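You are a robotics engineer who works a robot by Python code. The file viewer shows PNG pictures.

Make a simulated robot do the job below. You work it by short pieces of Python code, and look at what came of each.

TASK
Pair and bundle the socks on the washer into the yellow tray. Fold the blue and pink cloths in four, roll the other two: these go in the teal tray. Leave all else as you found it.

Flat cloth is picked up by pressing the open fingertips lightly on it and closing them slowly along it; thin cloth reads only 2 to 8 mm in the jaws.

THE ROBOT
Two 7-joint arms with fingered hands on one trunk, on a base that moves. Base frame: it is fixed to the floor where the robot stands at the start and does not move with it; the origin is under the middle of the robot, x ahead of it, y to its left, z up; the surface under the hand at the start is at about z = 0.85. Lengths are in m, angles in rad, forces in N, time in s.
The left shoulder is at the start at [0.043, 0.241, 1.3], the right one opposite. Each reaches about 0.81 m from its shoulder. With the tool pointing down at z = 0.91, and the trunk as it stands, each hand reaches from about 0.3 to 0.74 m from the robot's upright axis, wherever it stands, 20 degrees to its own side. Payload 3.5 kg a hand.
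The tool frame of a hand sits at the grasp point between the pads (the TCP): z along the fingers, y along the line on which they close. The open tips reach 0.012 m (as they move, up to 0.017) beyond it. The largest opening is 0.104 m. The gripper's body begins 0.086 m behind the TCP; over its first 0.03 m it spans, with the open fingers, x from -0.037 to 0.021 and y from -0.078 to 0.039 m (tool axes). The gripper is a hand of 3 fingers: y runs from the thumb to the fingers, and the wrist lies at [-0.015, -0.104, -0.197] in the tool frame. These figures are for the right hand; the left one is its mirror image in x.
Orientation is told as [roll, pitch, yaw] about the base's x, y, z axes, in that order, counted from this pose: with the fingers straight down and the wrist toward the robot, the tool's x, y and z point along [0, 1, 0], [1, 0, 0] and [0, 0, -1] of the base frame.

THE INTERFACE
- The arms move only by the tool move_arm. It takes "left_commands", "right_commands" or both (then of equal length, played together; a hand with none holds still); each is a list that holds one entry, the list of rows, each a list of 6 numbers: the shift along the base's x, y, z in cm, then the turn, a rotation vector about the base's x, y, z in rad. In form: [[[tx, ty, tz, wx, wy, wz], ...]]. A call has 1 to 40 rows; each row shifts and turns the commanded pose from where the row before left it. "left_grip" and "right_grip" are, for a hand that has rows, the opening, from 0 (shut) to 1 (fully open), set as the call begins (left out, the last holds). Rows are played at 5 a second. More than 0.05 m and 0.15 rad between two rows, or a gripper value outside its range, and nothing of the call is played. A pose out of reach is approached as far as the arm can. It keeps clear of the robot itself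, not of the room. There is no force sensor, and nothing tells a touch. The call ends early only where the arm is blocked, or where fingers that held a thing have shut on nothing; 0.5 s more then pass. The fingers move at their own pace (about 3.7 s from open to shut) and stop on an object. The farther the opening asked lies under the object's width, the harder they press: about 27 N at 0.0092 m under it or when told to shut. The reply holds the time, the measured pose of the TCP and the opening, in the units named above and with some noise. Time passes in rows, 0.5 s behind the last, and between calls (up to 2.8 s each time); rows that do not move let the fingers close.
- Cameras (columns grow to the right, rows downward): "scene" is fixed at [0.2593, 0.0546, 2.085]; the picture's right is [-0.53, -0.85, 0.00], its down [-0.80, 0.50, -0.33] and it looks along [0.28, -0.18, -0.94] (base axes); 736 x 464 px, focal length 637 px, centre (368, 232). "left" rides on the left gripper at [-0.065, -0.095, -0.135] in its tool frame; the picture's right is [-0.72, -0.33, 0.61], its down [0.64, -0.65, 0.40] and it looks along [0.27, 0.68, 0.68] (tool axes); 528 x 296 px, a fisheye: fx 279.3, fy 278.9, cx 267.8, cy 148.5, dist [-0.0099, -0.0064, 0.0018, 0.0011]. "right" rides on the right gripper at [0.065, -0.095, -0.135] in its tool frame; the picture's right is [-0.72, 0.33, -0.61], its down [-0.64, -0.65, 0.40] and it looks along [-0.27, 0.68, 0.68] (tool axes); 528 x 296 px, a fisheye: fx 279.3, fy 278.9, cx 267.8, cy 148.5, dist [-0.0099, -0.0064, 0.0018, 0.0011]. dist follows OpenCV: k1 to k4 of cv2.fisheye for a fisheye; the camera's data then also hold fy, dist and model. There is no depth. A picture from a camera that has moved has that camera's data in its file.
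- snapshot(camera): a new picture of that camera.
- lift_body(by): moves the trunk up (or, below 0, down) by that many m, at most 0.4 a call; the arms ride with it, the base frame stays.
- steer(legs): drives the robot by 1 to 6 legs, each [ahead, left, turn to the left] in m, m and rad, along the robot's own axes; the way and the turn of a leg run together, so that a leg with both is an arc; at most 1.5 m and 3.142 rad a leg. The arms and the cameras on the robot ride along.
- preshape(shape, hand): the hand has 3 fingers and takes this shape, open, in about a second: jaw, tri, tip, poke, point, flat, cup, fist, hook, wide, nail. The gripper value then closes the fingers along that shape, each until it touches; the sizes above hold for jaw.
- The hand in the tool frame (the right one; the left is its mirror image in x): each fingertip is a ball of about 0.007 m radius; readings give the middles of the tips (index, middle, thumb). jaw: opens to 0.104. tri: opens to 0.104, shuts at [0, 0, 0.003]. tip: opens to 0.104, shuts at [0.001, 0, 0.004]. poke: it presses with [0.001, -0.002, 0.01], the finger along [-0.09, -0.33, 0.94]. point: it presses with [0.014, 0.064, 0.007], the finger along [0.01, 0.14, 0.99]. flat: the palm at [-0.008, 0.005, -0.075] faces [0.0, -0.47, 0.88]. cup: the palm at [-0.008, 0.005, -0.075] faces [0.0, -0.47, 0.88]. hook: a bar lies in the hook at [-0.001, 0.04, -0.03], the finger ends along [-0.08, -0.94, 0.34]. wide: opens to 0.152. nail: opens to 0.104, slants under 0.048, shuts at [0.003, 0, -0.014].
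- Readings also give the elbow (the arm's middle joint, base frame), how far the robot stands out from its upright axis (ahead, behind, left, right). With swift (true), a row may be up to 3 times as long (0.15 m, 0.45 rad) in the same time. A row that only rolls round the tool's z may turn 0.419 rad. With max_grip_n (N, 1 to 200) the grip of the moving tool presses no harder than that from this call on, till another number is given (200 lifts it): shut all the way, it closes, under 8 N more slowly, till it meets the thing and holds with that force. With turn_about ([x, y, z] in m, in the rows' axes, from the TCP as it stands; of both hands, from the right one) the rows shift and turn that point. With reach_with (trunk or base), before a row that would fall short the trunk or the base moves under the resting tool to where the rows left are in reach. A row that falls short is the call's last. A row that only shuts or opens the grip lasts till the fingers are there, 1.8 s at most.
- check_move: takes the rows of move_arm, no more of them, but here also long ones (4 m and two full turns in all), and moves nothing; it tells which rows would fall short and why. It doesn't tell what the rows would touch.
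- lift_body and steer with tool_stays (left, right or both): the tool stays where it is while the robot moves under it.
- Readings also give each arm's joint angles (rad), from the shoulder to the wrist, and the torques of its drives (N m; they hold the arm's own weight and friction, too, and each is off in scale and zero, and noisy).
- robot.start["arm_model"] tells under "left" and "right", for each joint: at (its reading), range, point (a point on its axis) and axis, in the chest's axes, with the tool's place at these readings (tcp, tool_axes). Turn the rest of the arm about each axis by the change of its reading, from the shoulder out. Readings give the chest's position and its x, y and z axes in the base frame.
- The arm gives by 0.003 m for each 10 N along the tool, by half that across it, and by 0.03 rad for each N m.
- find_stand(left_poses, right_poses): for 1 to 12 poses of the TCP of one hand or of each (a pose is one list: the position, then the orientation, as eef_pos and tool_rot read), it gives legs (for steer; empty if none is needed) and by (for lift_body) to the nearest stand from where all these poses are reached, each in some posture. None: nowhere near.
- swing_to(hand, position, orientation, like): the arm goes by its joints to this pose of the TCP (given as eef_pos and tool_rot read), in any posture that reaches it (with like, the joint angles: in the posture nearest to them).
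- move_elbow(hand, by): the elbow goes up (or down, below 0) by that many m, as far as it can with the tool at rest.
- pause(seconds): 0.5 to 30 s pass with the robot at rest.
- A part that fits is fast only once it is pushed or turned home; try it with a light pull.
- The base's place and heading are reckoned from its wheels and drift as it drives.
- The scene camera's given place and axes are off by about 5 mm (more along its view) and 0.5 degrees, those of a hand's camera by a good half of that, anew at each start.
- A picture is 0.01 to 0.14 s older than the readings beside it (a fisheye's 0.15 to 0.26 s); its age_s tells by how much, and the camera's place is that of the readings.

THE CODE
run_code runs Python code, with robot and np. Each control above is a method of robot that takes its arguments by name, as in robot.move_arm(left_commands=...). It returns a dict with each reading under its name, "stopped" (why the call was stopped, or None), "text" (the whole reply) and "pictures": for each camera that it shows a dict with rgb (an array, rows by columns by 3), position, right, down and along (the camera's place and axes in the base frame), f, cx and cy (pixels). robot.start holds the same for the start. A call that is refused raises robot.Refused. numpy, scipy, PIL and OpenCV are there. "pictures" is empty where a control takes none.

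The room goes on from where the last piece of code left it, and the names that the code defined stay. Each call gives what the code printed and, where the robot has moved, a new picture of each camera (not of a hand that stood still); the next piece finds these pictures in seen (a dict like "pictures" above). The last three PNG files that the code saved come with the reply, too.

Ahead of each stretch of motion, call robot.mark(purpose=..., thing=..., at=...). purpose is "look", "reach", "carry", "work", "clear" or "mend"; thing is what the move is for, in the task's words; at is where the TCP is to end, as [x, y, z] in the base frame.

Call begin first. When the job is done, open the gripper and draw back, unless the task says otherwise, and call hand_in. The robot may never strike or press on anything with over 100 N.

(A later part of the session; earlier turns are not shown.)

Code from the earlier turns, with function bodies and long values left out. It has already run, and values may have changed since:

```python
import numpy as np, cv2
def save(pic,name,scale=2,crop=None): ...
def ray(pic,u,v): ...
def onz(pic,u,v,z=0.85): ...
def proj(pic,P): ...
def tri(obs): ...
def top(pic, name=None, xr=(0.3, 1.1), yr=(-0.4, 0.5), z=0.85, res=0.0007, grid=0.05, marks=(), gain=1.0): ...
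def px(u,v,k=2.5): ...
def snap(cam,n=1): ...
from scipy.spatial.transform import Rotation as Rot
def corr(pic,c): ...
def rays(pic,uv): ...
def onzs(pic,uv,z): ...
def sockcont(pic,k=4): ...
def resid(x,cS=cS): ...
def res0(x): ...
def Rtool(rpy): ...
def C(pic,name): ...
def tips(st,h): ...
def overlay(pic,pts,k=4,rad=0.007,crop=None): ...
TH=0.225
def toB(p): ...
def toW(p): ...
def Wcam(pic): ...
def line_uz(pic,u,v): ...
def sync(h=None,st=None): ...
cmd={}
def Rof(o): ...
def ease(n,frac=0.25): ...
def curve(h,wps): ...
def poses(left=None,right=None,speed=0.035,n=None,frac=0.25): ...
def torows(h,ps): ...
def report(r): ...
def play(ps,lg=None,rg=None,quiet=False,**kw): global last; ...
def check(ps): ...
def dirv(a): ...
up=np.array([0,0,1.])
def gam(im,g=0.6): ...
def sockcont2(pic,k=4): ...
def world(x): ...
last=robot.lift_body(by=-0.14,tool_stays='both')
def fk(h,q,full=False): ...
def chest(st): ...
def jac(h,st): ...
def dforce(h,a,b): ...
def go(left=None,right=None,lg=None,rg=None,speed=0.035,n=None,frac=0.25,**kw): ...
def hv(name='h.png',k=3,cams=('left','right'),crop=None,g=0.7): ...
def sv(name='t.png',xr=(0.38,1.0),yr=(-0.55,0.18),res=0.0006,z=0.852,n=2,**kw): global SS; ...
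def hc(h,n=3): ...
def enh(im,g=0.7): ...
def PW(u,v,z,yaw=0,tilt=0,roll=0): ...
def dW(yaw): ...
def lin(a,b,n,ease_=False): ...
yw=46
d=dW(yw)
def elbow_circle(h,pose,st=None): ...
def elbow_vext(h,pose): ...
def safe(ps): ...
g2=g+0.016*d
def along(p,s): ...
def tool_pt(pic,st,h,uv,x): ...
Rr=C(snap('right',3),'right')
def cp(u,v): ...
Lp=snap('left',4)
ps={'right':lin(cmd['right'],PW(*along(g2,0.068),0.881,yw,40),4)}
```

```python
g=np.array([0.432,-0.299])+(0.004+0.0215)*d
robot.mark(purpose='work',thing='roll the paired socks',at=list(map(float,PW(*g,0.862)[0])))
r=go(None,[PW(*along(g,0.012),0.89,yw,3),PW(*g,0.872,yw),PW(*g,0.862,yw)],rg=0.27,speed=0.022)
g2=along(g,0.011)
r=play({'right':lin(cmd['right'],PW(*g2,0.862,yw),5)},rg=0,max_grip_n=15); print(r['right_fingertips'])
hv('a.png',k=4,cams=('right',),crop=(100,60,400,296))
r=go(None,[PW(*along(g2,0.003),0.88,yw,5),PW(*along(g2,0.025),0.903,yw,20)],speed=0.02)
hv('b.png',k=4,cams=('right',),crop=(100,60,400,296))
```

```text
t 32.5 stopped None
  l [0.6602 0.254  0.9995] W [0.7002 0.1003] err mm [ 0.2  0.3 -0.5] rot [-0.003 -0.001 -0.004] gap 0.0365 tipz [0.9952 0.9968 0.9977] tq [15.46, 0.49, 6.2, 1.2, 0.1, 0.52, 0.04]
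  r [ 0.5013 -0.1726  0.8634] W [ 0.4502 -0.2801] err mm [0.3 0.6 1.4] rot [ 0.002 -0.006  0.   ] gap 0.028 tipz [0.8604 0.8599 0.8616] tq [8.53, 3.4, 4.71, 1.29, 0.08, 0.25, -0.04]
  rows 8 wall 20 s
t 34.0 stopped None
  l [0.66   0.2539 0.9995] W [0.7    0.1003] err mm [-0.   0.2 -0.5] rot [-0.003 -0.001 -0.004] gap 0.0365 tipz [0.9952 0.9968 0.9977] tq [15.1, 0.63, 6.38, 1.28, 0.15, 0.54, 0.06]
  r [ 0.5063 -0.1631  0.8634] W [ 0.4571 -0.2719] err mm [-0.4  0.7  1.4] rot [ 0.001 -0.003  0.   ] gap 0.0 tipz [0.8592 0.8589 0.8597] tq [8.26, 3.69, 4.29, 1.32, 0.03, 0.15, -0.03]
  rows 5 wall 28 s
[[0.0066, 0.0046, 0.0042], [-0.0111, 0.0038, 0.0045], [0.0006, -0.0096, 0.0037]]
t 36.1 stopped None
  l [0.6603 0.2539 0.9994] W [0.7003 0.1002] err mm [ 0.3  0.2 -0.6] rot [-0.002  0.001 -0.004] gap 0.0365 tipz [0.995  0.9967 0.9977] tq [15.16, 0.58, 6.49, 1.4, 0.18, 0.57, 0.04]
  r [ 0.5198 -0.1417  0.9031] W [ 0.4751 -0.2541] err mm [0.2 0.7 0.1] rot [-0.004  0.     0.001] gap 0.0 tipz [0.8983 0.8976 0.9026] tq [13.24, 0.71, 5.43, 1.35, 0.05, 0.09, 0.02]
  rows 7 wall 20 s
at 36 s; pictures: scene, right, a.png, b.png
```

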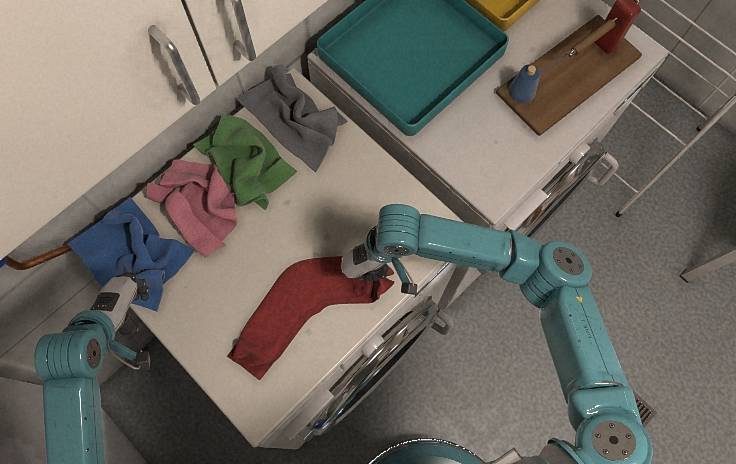

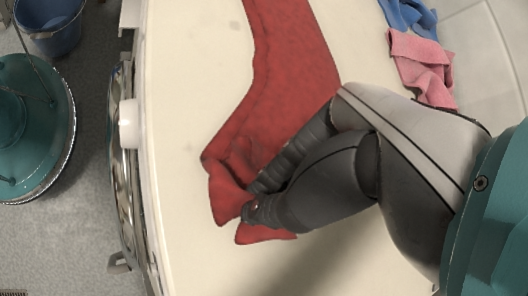

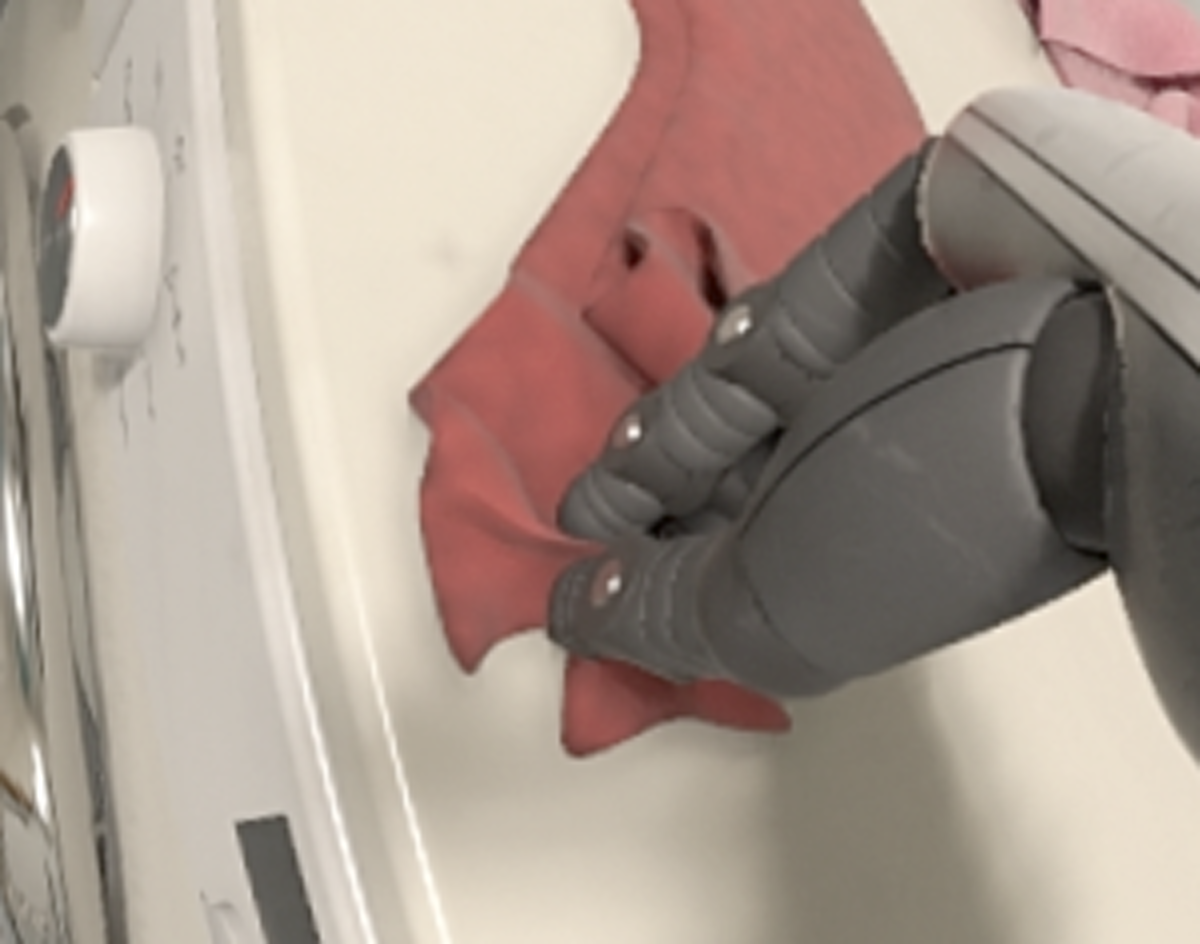

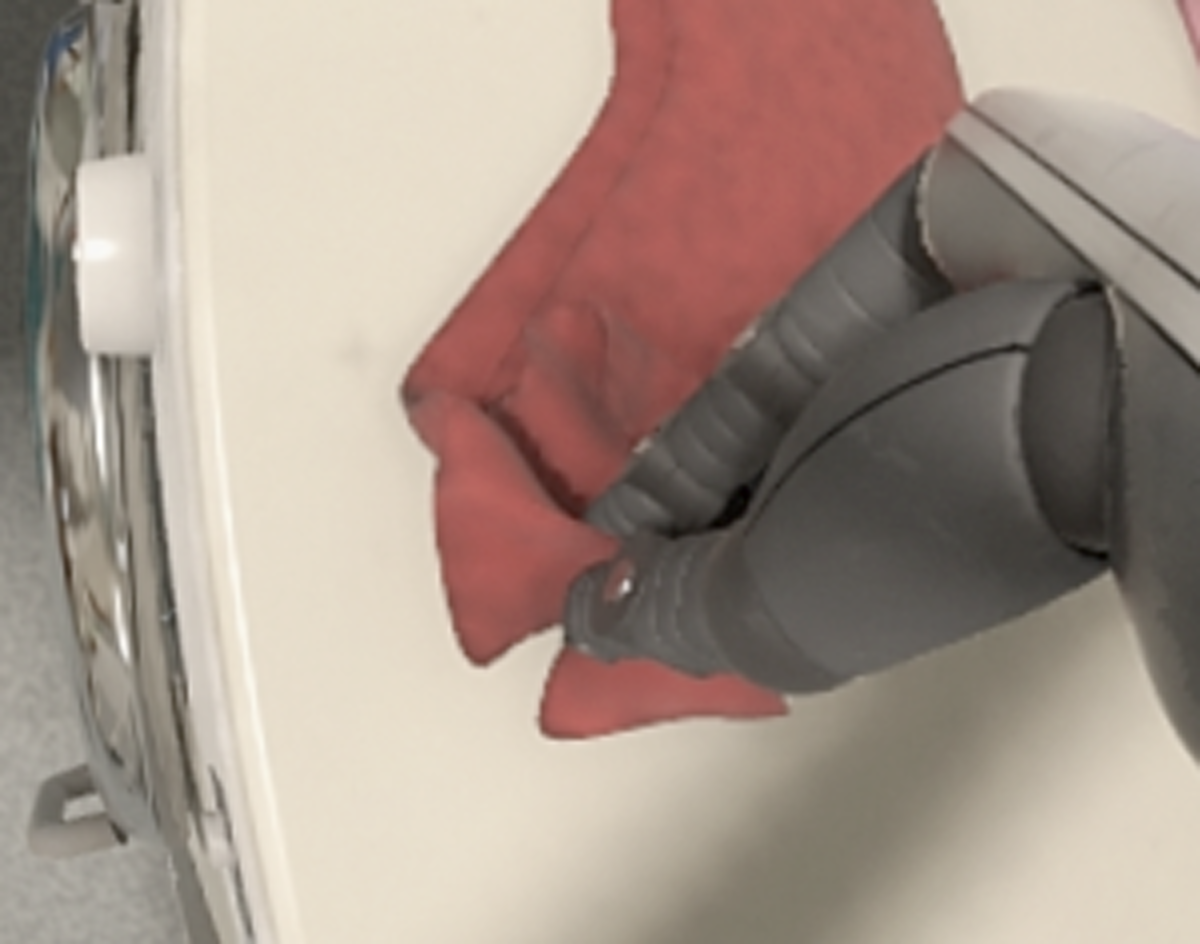

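```python
r=go(None,[PW(*along(g2,0.055),0.901,yw,35),PW(*along(g2,0.080),0.880,yw,45)],speed=0.017)
hv('a.png',k=4,cams=('right',),crop=(100,60,400,296))
ps={'right':lin(cmd['right'],PW(*along(g2,0.090),0.882,yw,45),4)}
ps['right']+=lin(ps['right'][-1],PW(*along(g2,0.08),0.915,yw,22),4)
r=play(safe(ps),rg=0.3)
hv('b.png',k=4,cams=('right',),crop=(100,60,400,296)); sv(xr=(0.38,0.7),yr=(-0.45,0.15),res=0.0005)
```

```text
t 38.3 stopped None
  l [0.6603 0.2539 0.9994] W [0.7003 0.1002] err mm [ 0.3  0.2 -0.6] rot [-0.003 -0.001 -0.004] gap 0.0365 tipz [0.9951 0.9967 0.9976] tq [15.12, 0.7, 6.42, 1.24, 0.15, 0.55, 0.06]
  r [ 0.5477 -0.0943  0.8805] W [ 0.5129 -0.2141] err mm [-0.3  1.   0.5] rot [-0.001  0.001  0.003] gap 0.0 tipz [0.875  0.8746 0.8847] tq [15.24, -0.5, 3.81, 1.77, 0.0, -0.11, -0.04]
  rows 9 wall 26 s
t 40.8 stopped None
  l [0.6604 0.2541 0.9992] W [0.7004 0.1004] err mm [ 0.4  0.4 -0.8] rot [-0.003 -0.001 -0.004] gap 0.0365 tipz [0.9949 0.9965 0.9974] tq [15.53, 0.52, 6.27, 1.41, 0.1, 0.46, 0.06]
  r [ 0.5473 -0.0946  0.9149] W [ 0.5124 -0.2143] err mm [-0.7  0.7 -0.1] rot [ 0.004 -0.     0.001] gap 0.0326 tipz [0.9027 0.9029 0.9204] tq [14.79, -0.35, 5.67, 1.15, 0.22, 0.06, -0.05]
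  rows 8 wall 21 s
at 41 s; pictures: scene, right, a.png, b.png, t.png
```

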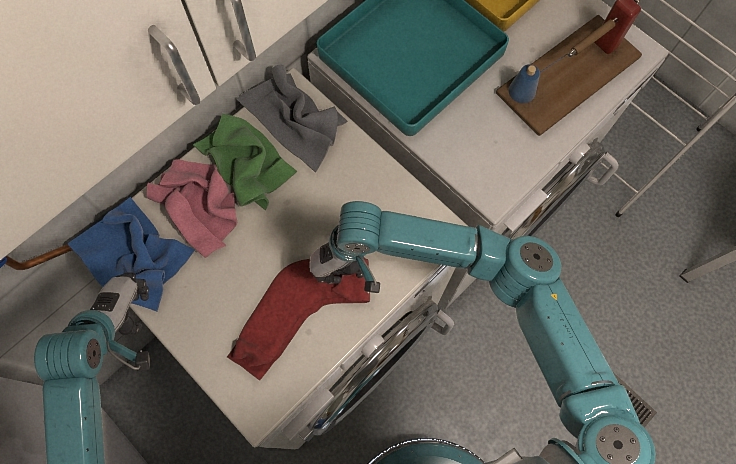

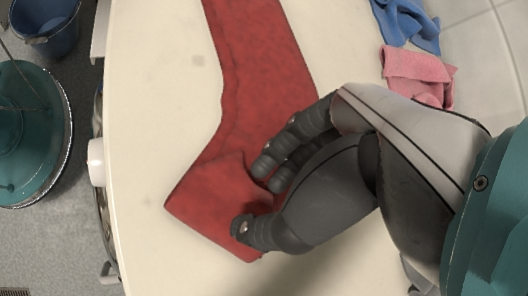

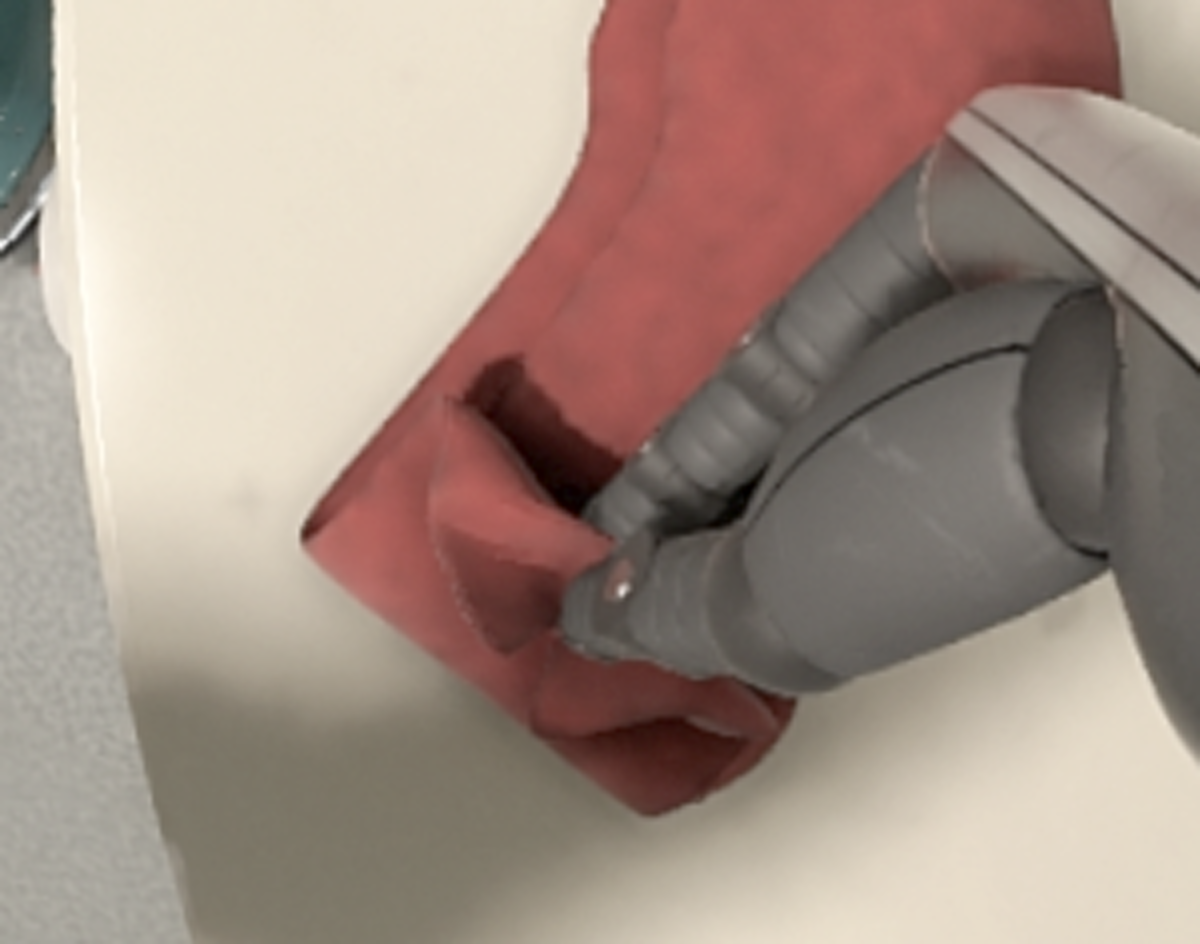

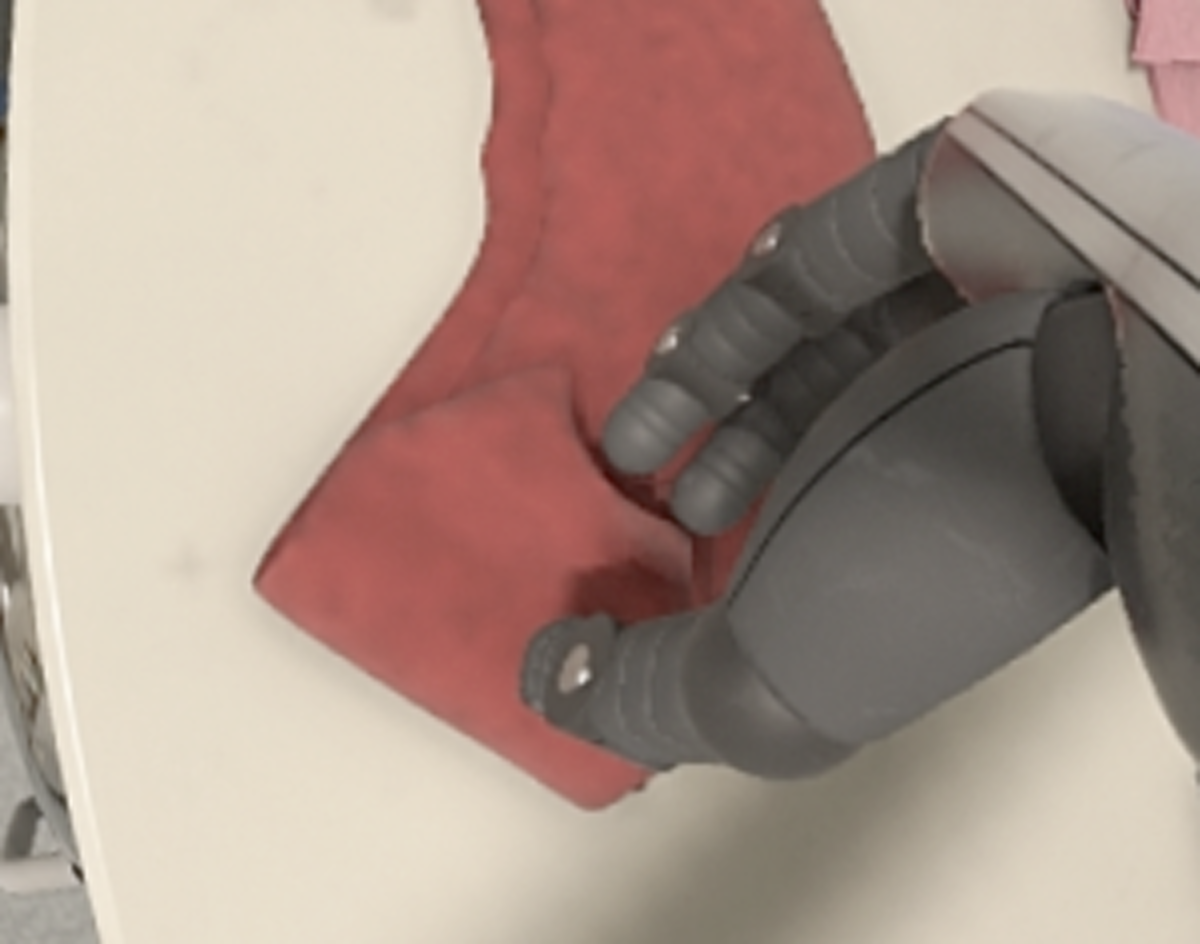

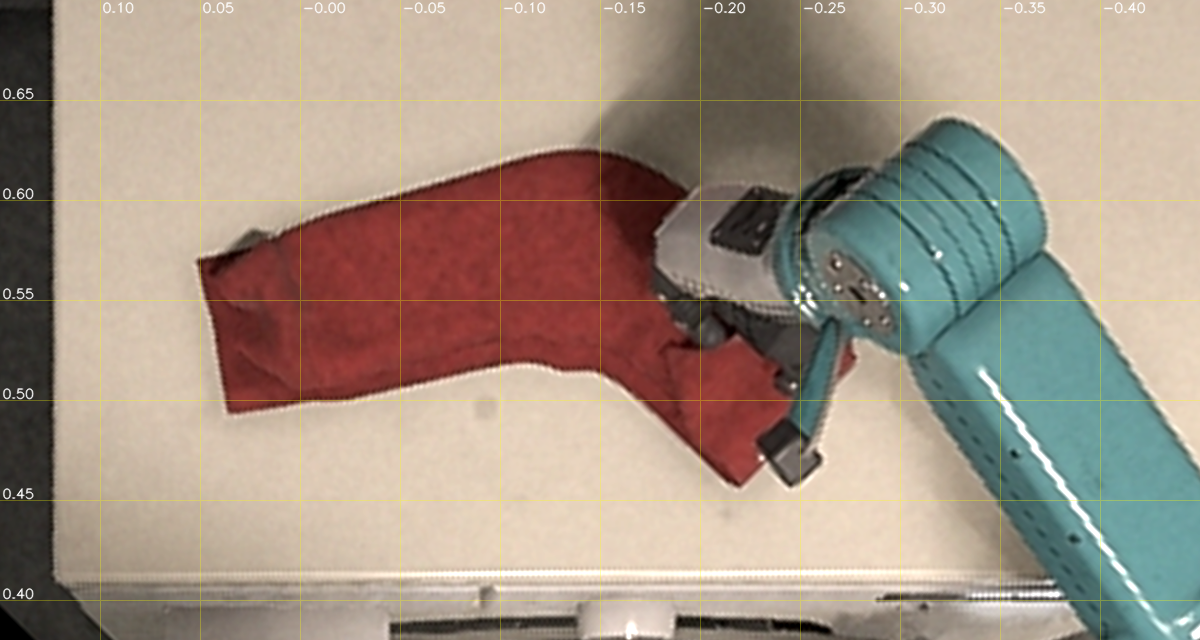

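```python
def tipPose(uv,z,yaw,tilt,gap,which='f',roll=0):
    """TCP pose that puts the fingers' (f) or thumb's (t) tip centre at washer point uv, z"""
    p,Rm=PW(uv[0],uv[1],z,yaw,tilt,roll)
    loc=np.array([0,(gap/2+0.007)*(1 if which=='f' else -1),0.0035])
    return (p-Rm@loc,Rm)
e=np.array([0.489,-0.248]); yw=47; d=dW(yw)
F=along(e,0.036)
Pa=tipPose(F,0.865,yw,-8,0.036)
robot.mark(purpose='work',thing='roll the paired socks',at=list(map(float,Pa[0])))
r=go(None,[(Pa[0]+0.028*up,Rtool([0,np.radians(-2),np.radians(yw)+TH])),(Pa[0]+0.01*up,Pa[1]),Pa],rg=0.35,speed=0.022)
hv('a.png',k=4,cams=('right',),crop=(100,60,400,296))
ps=[tipPose(F,0.865,yw,t_,g_) for t_,g_ in zip([-8,-6,-2,3,8,12],[0.031,0.025,0.019,0.013,0.009,0.007])]
r=play({'right':ps},rg=0,max_grip_n=12); print(r['right_fingertips'])
hv('b.png',k=4,cams=('right',),crop=(100,60,400,296))
```

```text
t 43.1 stopped None
  l [0.6601 0.254  0.9996] W [0.7001 0.1003] err mm [ 0.1  0.3 -0.4] rot [-0.003 -0.001 -0.004] gap 0.0365 tipz [0.9953 0.9969 0.9978] tq [15.26, 0.58, 6.37, 1.16, 0.11, 0.55, 0.04]
  r [ 0.5377 -0.1225  0.867 ] W [ 0.4968 -0.2394] err mm [0.3 0.8 2. ] rot [ 0.003 -0.006 -0.002] gap 0.0375 tipz [0.8658 0.8677 0.8603] tq [9.27, 2.67, 4.56, 1.29, 0.19, 0.25, -0.02]
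  rows 9 wall 16 s
t 45.2 stopped None
  l [0.6601 0.2538 0.9996] W [0.7001 0.1001] err mm [ 0.1  0.1 -0.4] rot [-0.003 -0.001 -0.004] gap 0.0365 tipz [0.9953 0.9969 0.9978] tq [14.97, 0.52, 6.38, 1.26, 0.15, 0.52, 0.05]
  r [ 0.545  -0.1088  0.8713] W [ 0.507  -0.2277] err mm [-0.3  1.   0.7] rot [0.003 0.002 0.001] gap 0.0004 tipz [0.8658 0.8663 0.8706] tq [11.8, 0.98, 4.39, 1.25, -0.01, -0.1, 0.0]
  rows 6 wall 29 s
[[0.0056, 0.0062, 0.0043], [-0.0108, 0.005, 0.004], [0.0, -0.0114, 0.0031]]
at 45 s; pictures: scene, right, a.png, b.png
```

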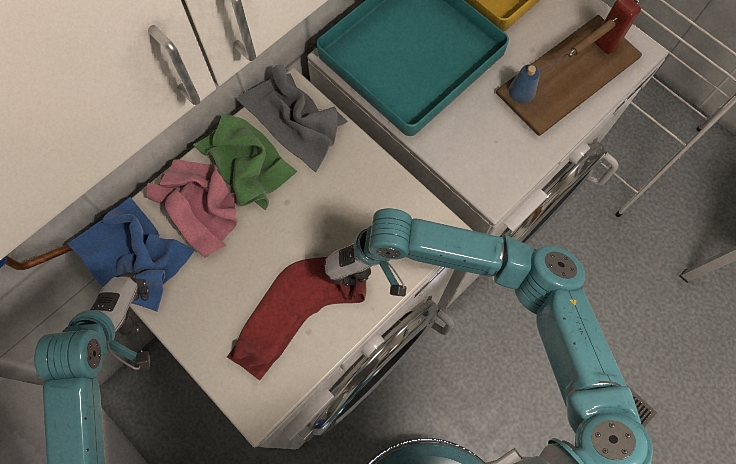

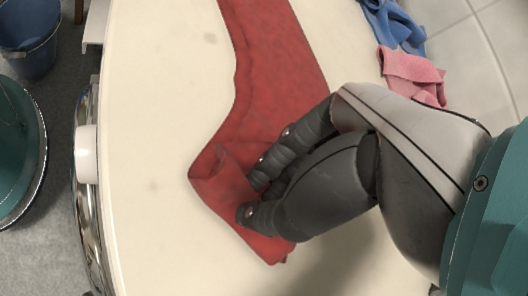

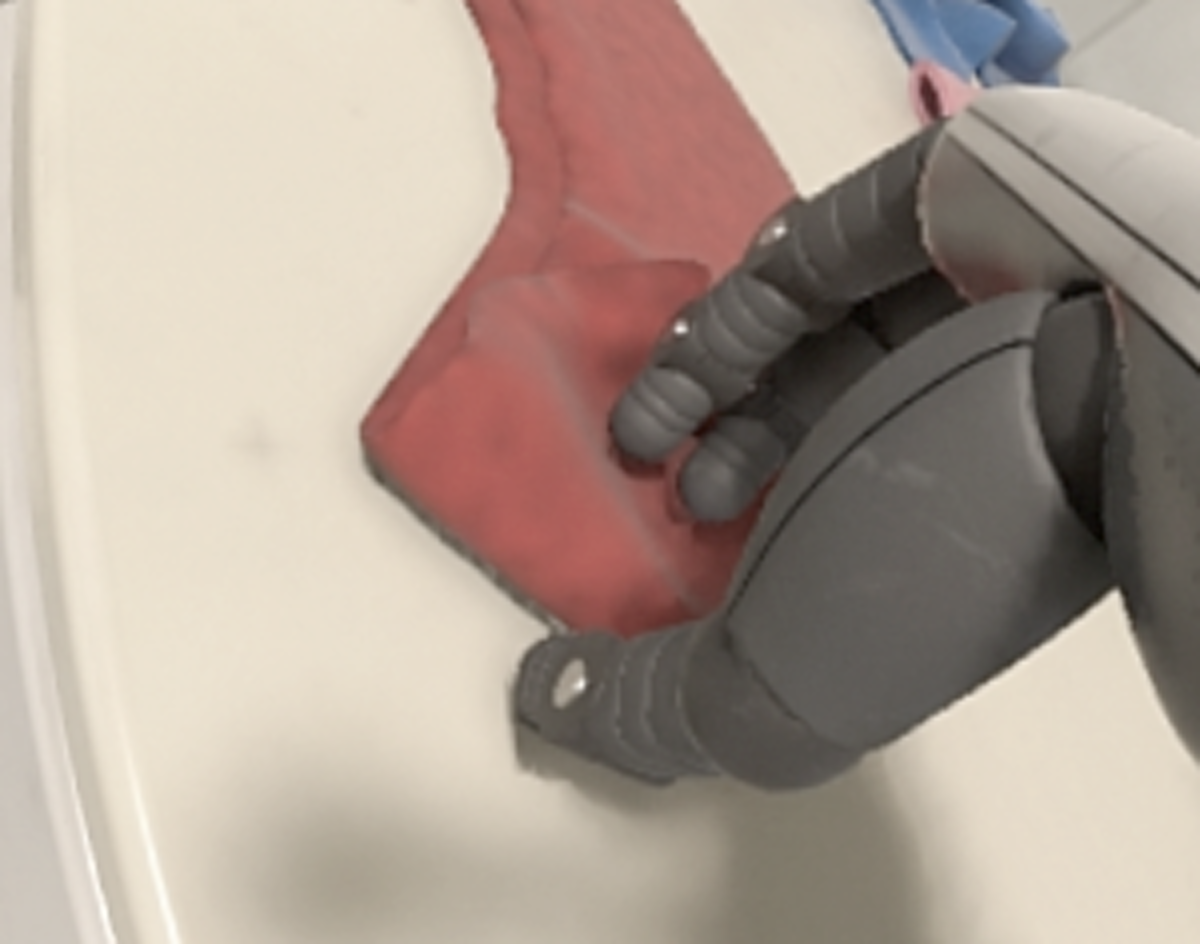

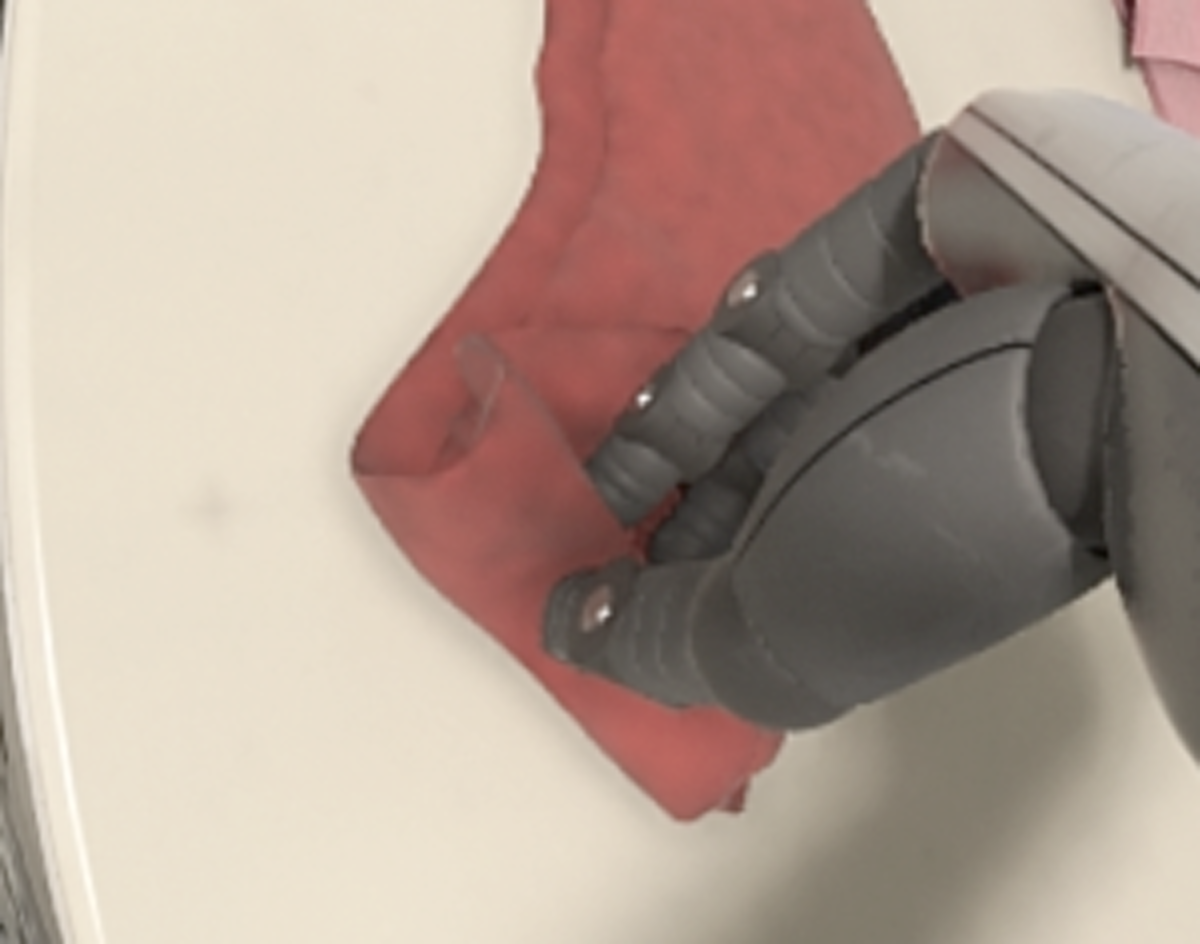

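```python
r=go(None,[PW(*along(e,0.03),0.892,yw,15),PW(*along(e,0.05),0.912,yw,25)],speed=0.02)
hv('a.png',k=4,cams=('right',),crop=(100,60,400,296))
r=go(None,[PW(*along(e,0.08),0.906,yw+3,35),PW(*along(e,0.102),0.882,yw+6,45)],speed=0.02)
hv('b.png',k=4,cams=('right',),crop=(100,60,400,296)); sv(xr=(0.38,0.7),yr=(-0.45,0.15),res=0.0005)
```

```text
t 47.5 stopped None
  l [0.6603 0.2538 0.9995] W [0.7003 0.1001] err mm [ 0.3  0.1 -0.5] rot [-0.003 -0.001 -0.004] gap 0.0365 tipz [0.9952 0.9968 0.9977] tq [14.89, 0.76, 6.37, 1.41, 0.14, 0.57, 0.06]
  r [ 0.557  -0.0889  0.9122] W [ 0.5231 -0.2109] err mm [-0.1  0.5  0.2] rot [ 0.    -0.002  0.001] gap 0.0 tipz [0.9074 0.9093 0.9125] tq [14.71, -0.16, 5.24, 1.81, 0.07, 0.18, -0.03]
  rows 5 wall 15 s
Traceback (most recent call last):
  File "code27", line 4, in <module>
    r=go(None,[PW(*along(e,0.08),0.906,yw+3,35),PW(*along(e,0.102),0.882,yw+6,45)],speed=0.02)
  File "code11", line 26, in go
    return play(safe(poses(left,right,speed,n,frac)),lg,rg,**kw)
                ~~~~^^^^^^^^^^^^^^^^^^^^^^^^^^^^^^^^
  File "code20", line 4, in safe
    if 'short' in t or 'would' in t: raise RuntimeError(t)
                                     ^^^^^^^^^^^^^^^^^^^^^
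RuntimeError: right hand would fall short: row 6, 7 (row 6: the arm is stretched; short by 0.01 m and 0.052 rad; the last pose is in reach with the trunk moved by -0.05 m; with reach_with the robot looks for a place from which the rows are in reach)
right fingertips at the last pose, as now bent (base frame): [[0.576, -0.042, 0.877], [0.592, -0.05, 0.88], [0.579, -0.052, 0.885]]
at 48 s; pictures: scene, right, a.png
```

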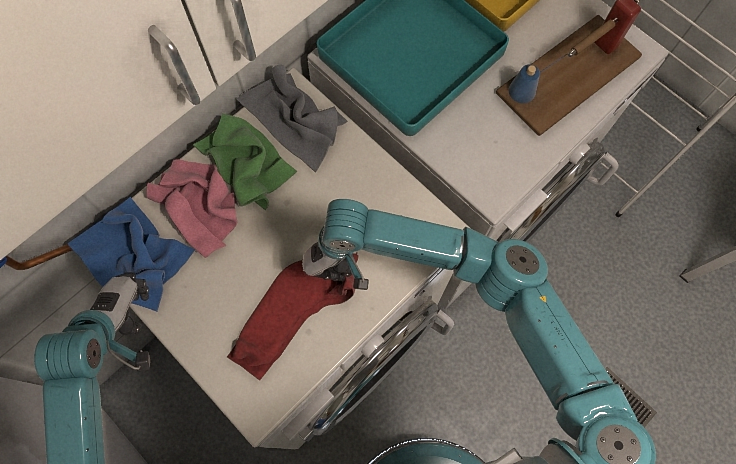

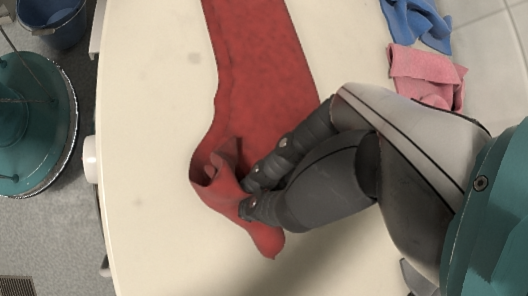

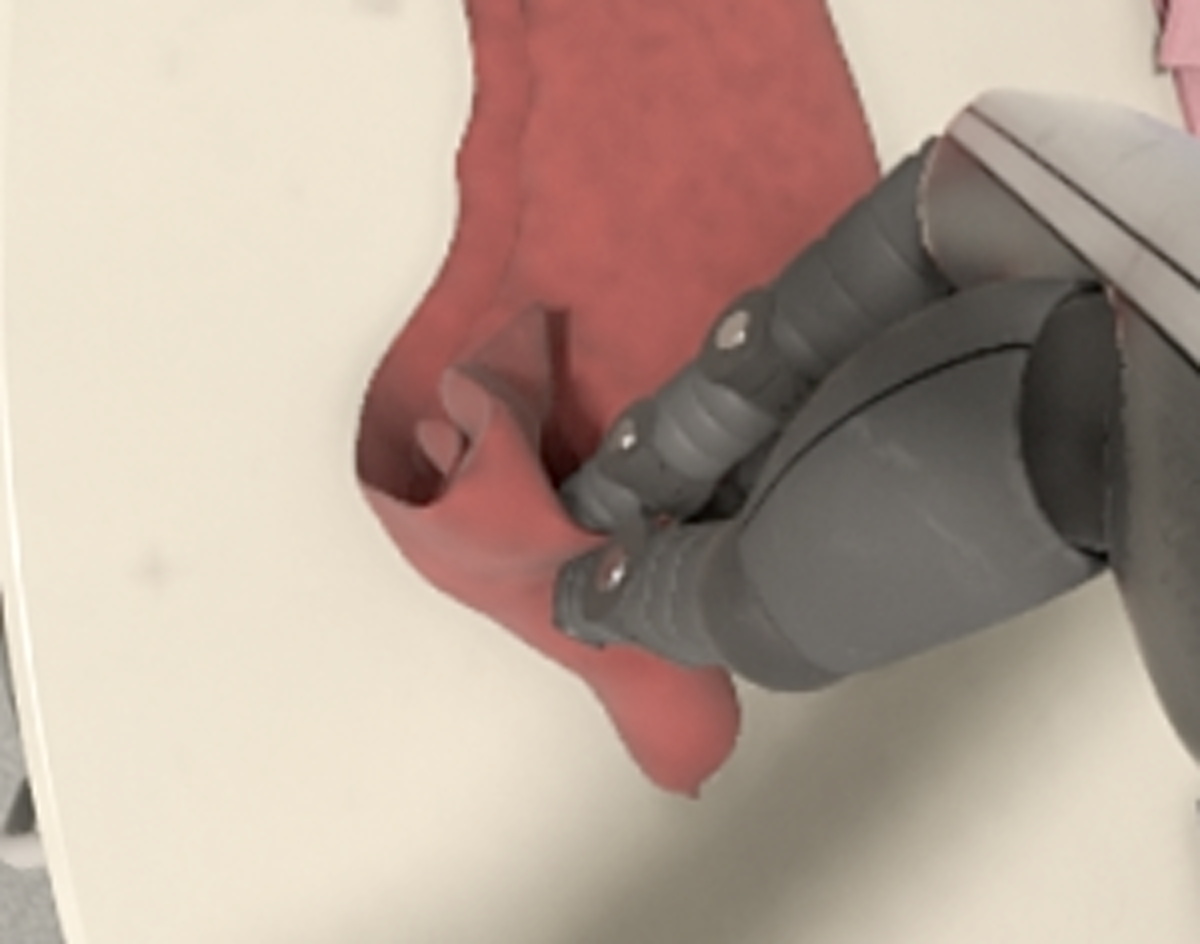

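```python
def leg_to(u,v,head=TH):
    x,y,h=last['robot x, y, heading']; tgt=toB([u,v,0])[:2]; dth=head-h
    dd=Rot.from_euler('z',-h-dth/2).as_matrix()[:2,:2]@(tgt-[x,y])
    if abs(dth)>1e-6: dd*= (dth/2)/np.sin(dth/2)
    return [float(dd[0]),float(dd[1]),float(dth)]
SA=Wcam(C(snap('scene',2),'scene'))
lg_=leg_to(0.06,-0.035); print(lg_)
robot.mark(purpose='work',thing='roll the paired socks (square up to the washer)')
last=robot.steer(legs=[lg_],tool_stays='both'); print(last['text']); report(last); print(toW(last['left_elbow']),toW(last['right_elbow']))
```

```text
[0.060429609340582086, -0.02705325640363426, 0.221]
time_s: 50.0
left_eef_pos: [0.6566, 0.255, 0.9997]
left_tool_rot: [-0.002, -0.002, -0.557]
left_finger_gap: 0.0365
left_shape: jaw
left_fingertips: [[-0.0055, 0.025, 0.0044], [0.0111, 0.0268, 0.0027], [0.0001, -0.0269, 0.0017]]
left_joint angles: [1.578, 0.524, -1.143, 1.269, 1.391, -1.211, -0.101]
left_joint torques: [15.82, 0.74, 6.24, 1.17, 0.16, 0.55, 0.02]
left_elbow: [0.322, 0.418, 1.125]
right_eef_pos: [0.5537, -0.088, 0.9121]
right_tool_rot: [0.007, 0.435, 1.052]
right_finger_gap: 0.0
right_shape: jaw
right_fingertips: [[0.0068, 0.0031, 0.0038], [-0.0114, 0.0005, 0.003], [-0.0003, -0.0096, 0.0041]]
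right_joint angles: [1.3, 0.691, -1.073, 1.854, 1.26, -1.646, 0.206]
right_joint torques: [11.55, 0.92, 5.56, 0.73, 0.07, 0.11, -0.04]
right_elbow: [0.454, -0.354, 1.065]
trunk travel left (down, up): [-0.255, 0.499]
robot x, y, heading: [0.0615, -0.0229, 0.226]
stands out: [0.7, 0.24, 0.44, 0.49]
chest position: [0.1181, -0.0064, 1.1607]
chest axes: [[0.9618, 0.2174, -0.1663], [-0.2205, 0.9754, 0.0], [0.1622, 0.0366, 0.9861]]
t 50.0 stopped None
  l [0.6566 0.255  0.9997] W [0.6969 0.1021] err mm [-3.4  1.3 -0.3] rot [-0.003 -0.001  0.003] gap 0.0365 tipz [0.9954 0.997  0.9979] tq [15.82, 0.74, 6.24, 1.17, 0.16, 0.55, 0.02]
  r [ 0.5537 -0.088   0.9121] W [ 0.5201 -0.2093] err mm [-3.4  1.4  0.1] rot [0.004 0.005 0.004] gap 0.0 tipz [0.9074 0.9091 0.9124] tq [11.55, 0.92, 5.56, 0.73, 0.07, 0.11, -0.04]
[0.4071 0.3356 1.125 ] [ 0.3636 -0.4464  1.065 ]
at 50 s; pictures: scene, right, left
```

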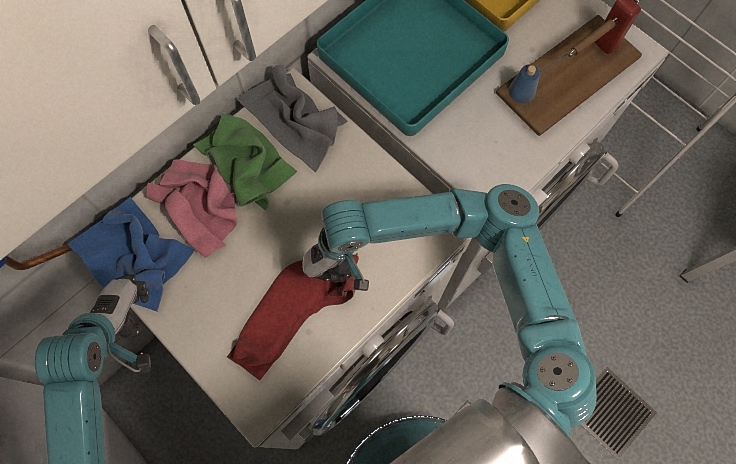

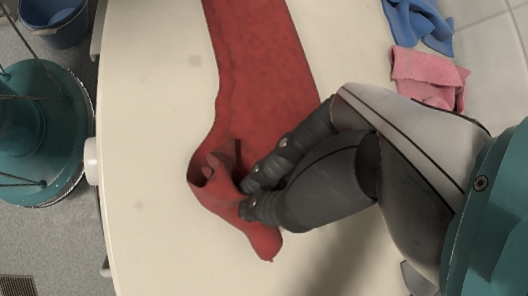

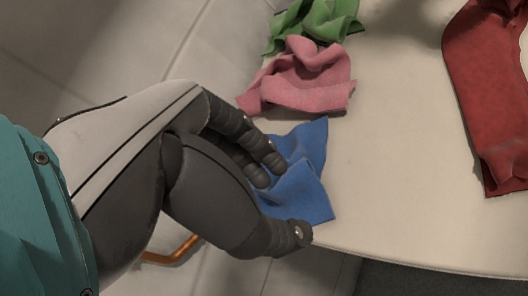

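```python
sync()
robot.mark(purpose='work',thing='roll the paired socks',at=list(map(float,PW(*along(e,0.10),0.882)[0])))
r=go(None,[PW(*along(e,0.08),0.907,yw+4,35),PW(*along(e,0.102),0.883,yw+10,45)],speed=0.02)
hv('b.png',k=4,cams=('right',),crop=(100,60,400,296)); sv(xr=(0.38,0.7),yr=(-0.45,0.15),res=0.0005)
```

```text
t 51.7 stopped None
  l [0.657  0.2551 0.9996] W [0.6974 0.1021] err mm [ 0.4  0.1 -0.1] rot [ 0.002 -0.001  0.   ] gap 0.0365 tipz [0.9953 0.997  0.9978] tq [15.47, 0.43, 6.5, 1.39, 0.15, 0.54, 0.04]
  r [ 0.5832 -0.0447  0.8829] W [ 0.5585 -0.1737] err mm [ 0.  -0.3 -0.1] rot [0.001 0.002 0.003] gap 0.0 tipz [0.878  0.8799 0.8862] tq [14.64, 0.21, 5.04, 1.46, 0.0, -0.23, -0.03]
  rows 7 wall 16 s
at 52 s; pictures: scene, right, b.png, t.png
```

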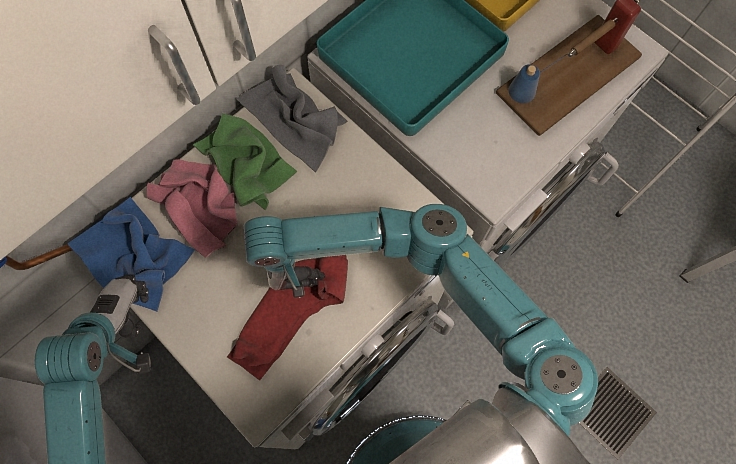

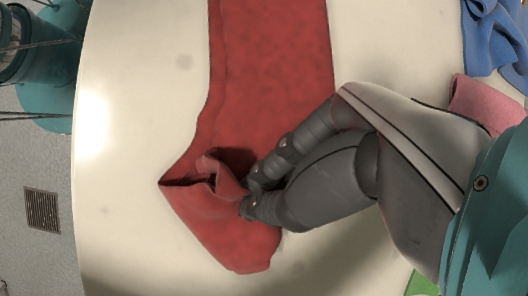

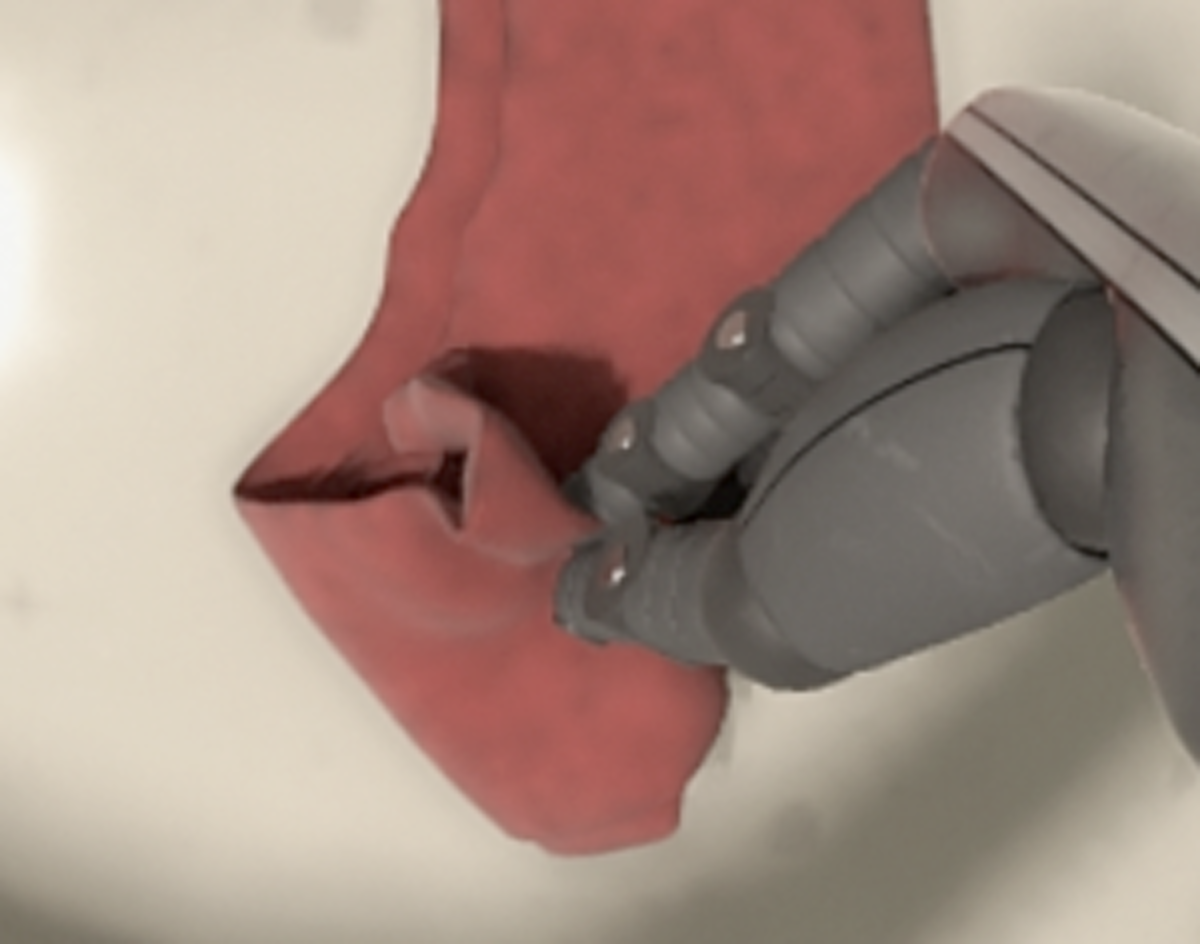

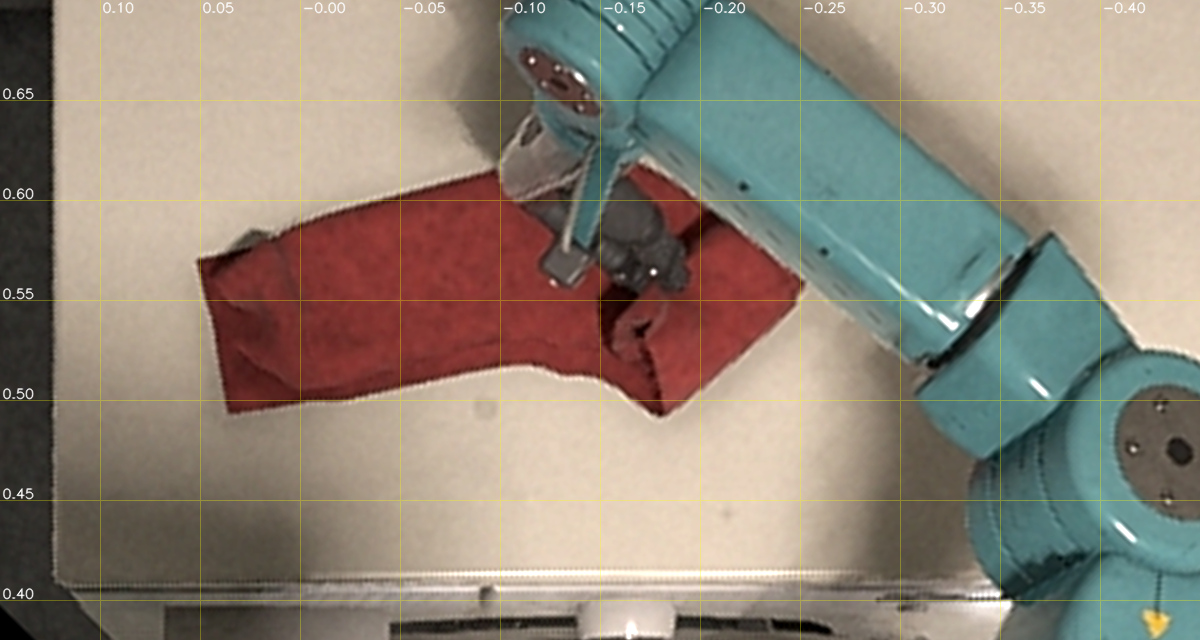

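```python
ps={'right':lin(cmd['right'],PW(*along(e,0.108),0.885,yw+10,45),4)}
ps['right']+=lin(ps['right'][-1],PW(*along(e,0.09),0.915,yw+10,20),4)
ps['right']+=lin(ps['right'][-1],PW(*along(e,0.075),0.912,yw+5,0),3)
r=play(safe(ps),rg=0.5)
hv('b.png',k=4,cams=('right',),crop=(100,60,400,296)); sv(xr=(0.38,0.7),yr=(-0.45,0.15),res=0.0005)
```

```text
t 54.4 stopped None
  l [0.6569 0.2553 0.9995] W [0.6973 0.1023] err mm [ 0.3  0.3 -0.2] rot [0. 0. 0.] gap 0.0365 tipz [0.9952 0.9968 0.9977] tq [15.37, -0.02, 6.29, 1.26, 0.05, 0.57, 0.03]
  r [ 0.5701 -0.0673  0.9118] W [ 0.5407 -0.1928] err mm [ 0.5  0.5 -0.2] rot [0.003 0.001 0.001] gap 0.0528 tipz [0.9082 0.9083 0.9087] tq [10.46, 2.72, 5.51, 1.19, 0.16, 0.37, -0.02]
  rows 11 wall 14 s
at 54 s; pictures: scene, right, b.png, t.png
```

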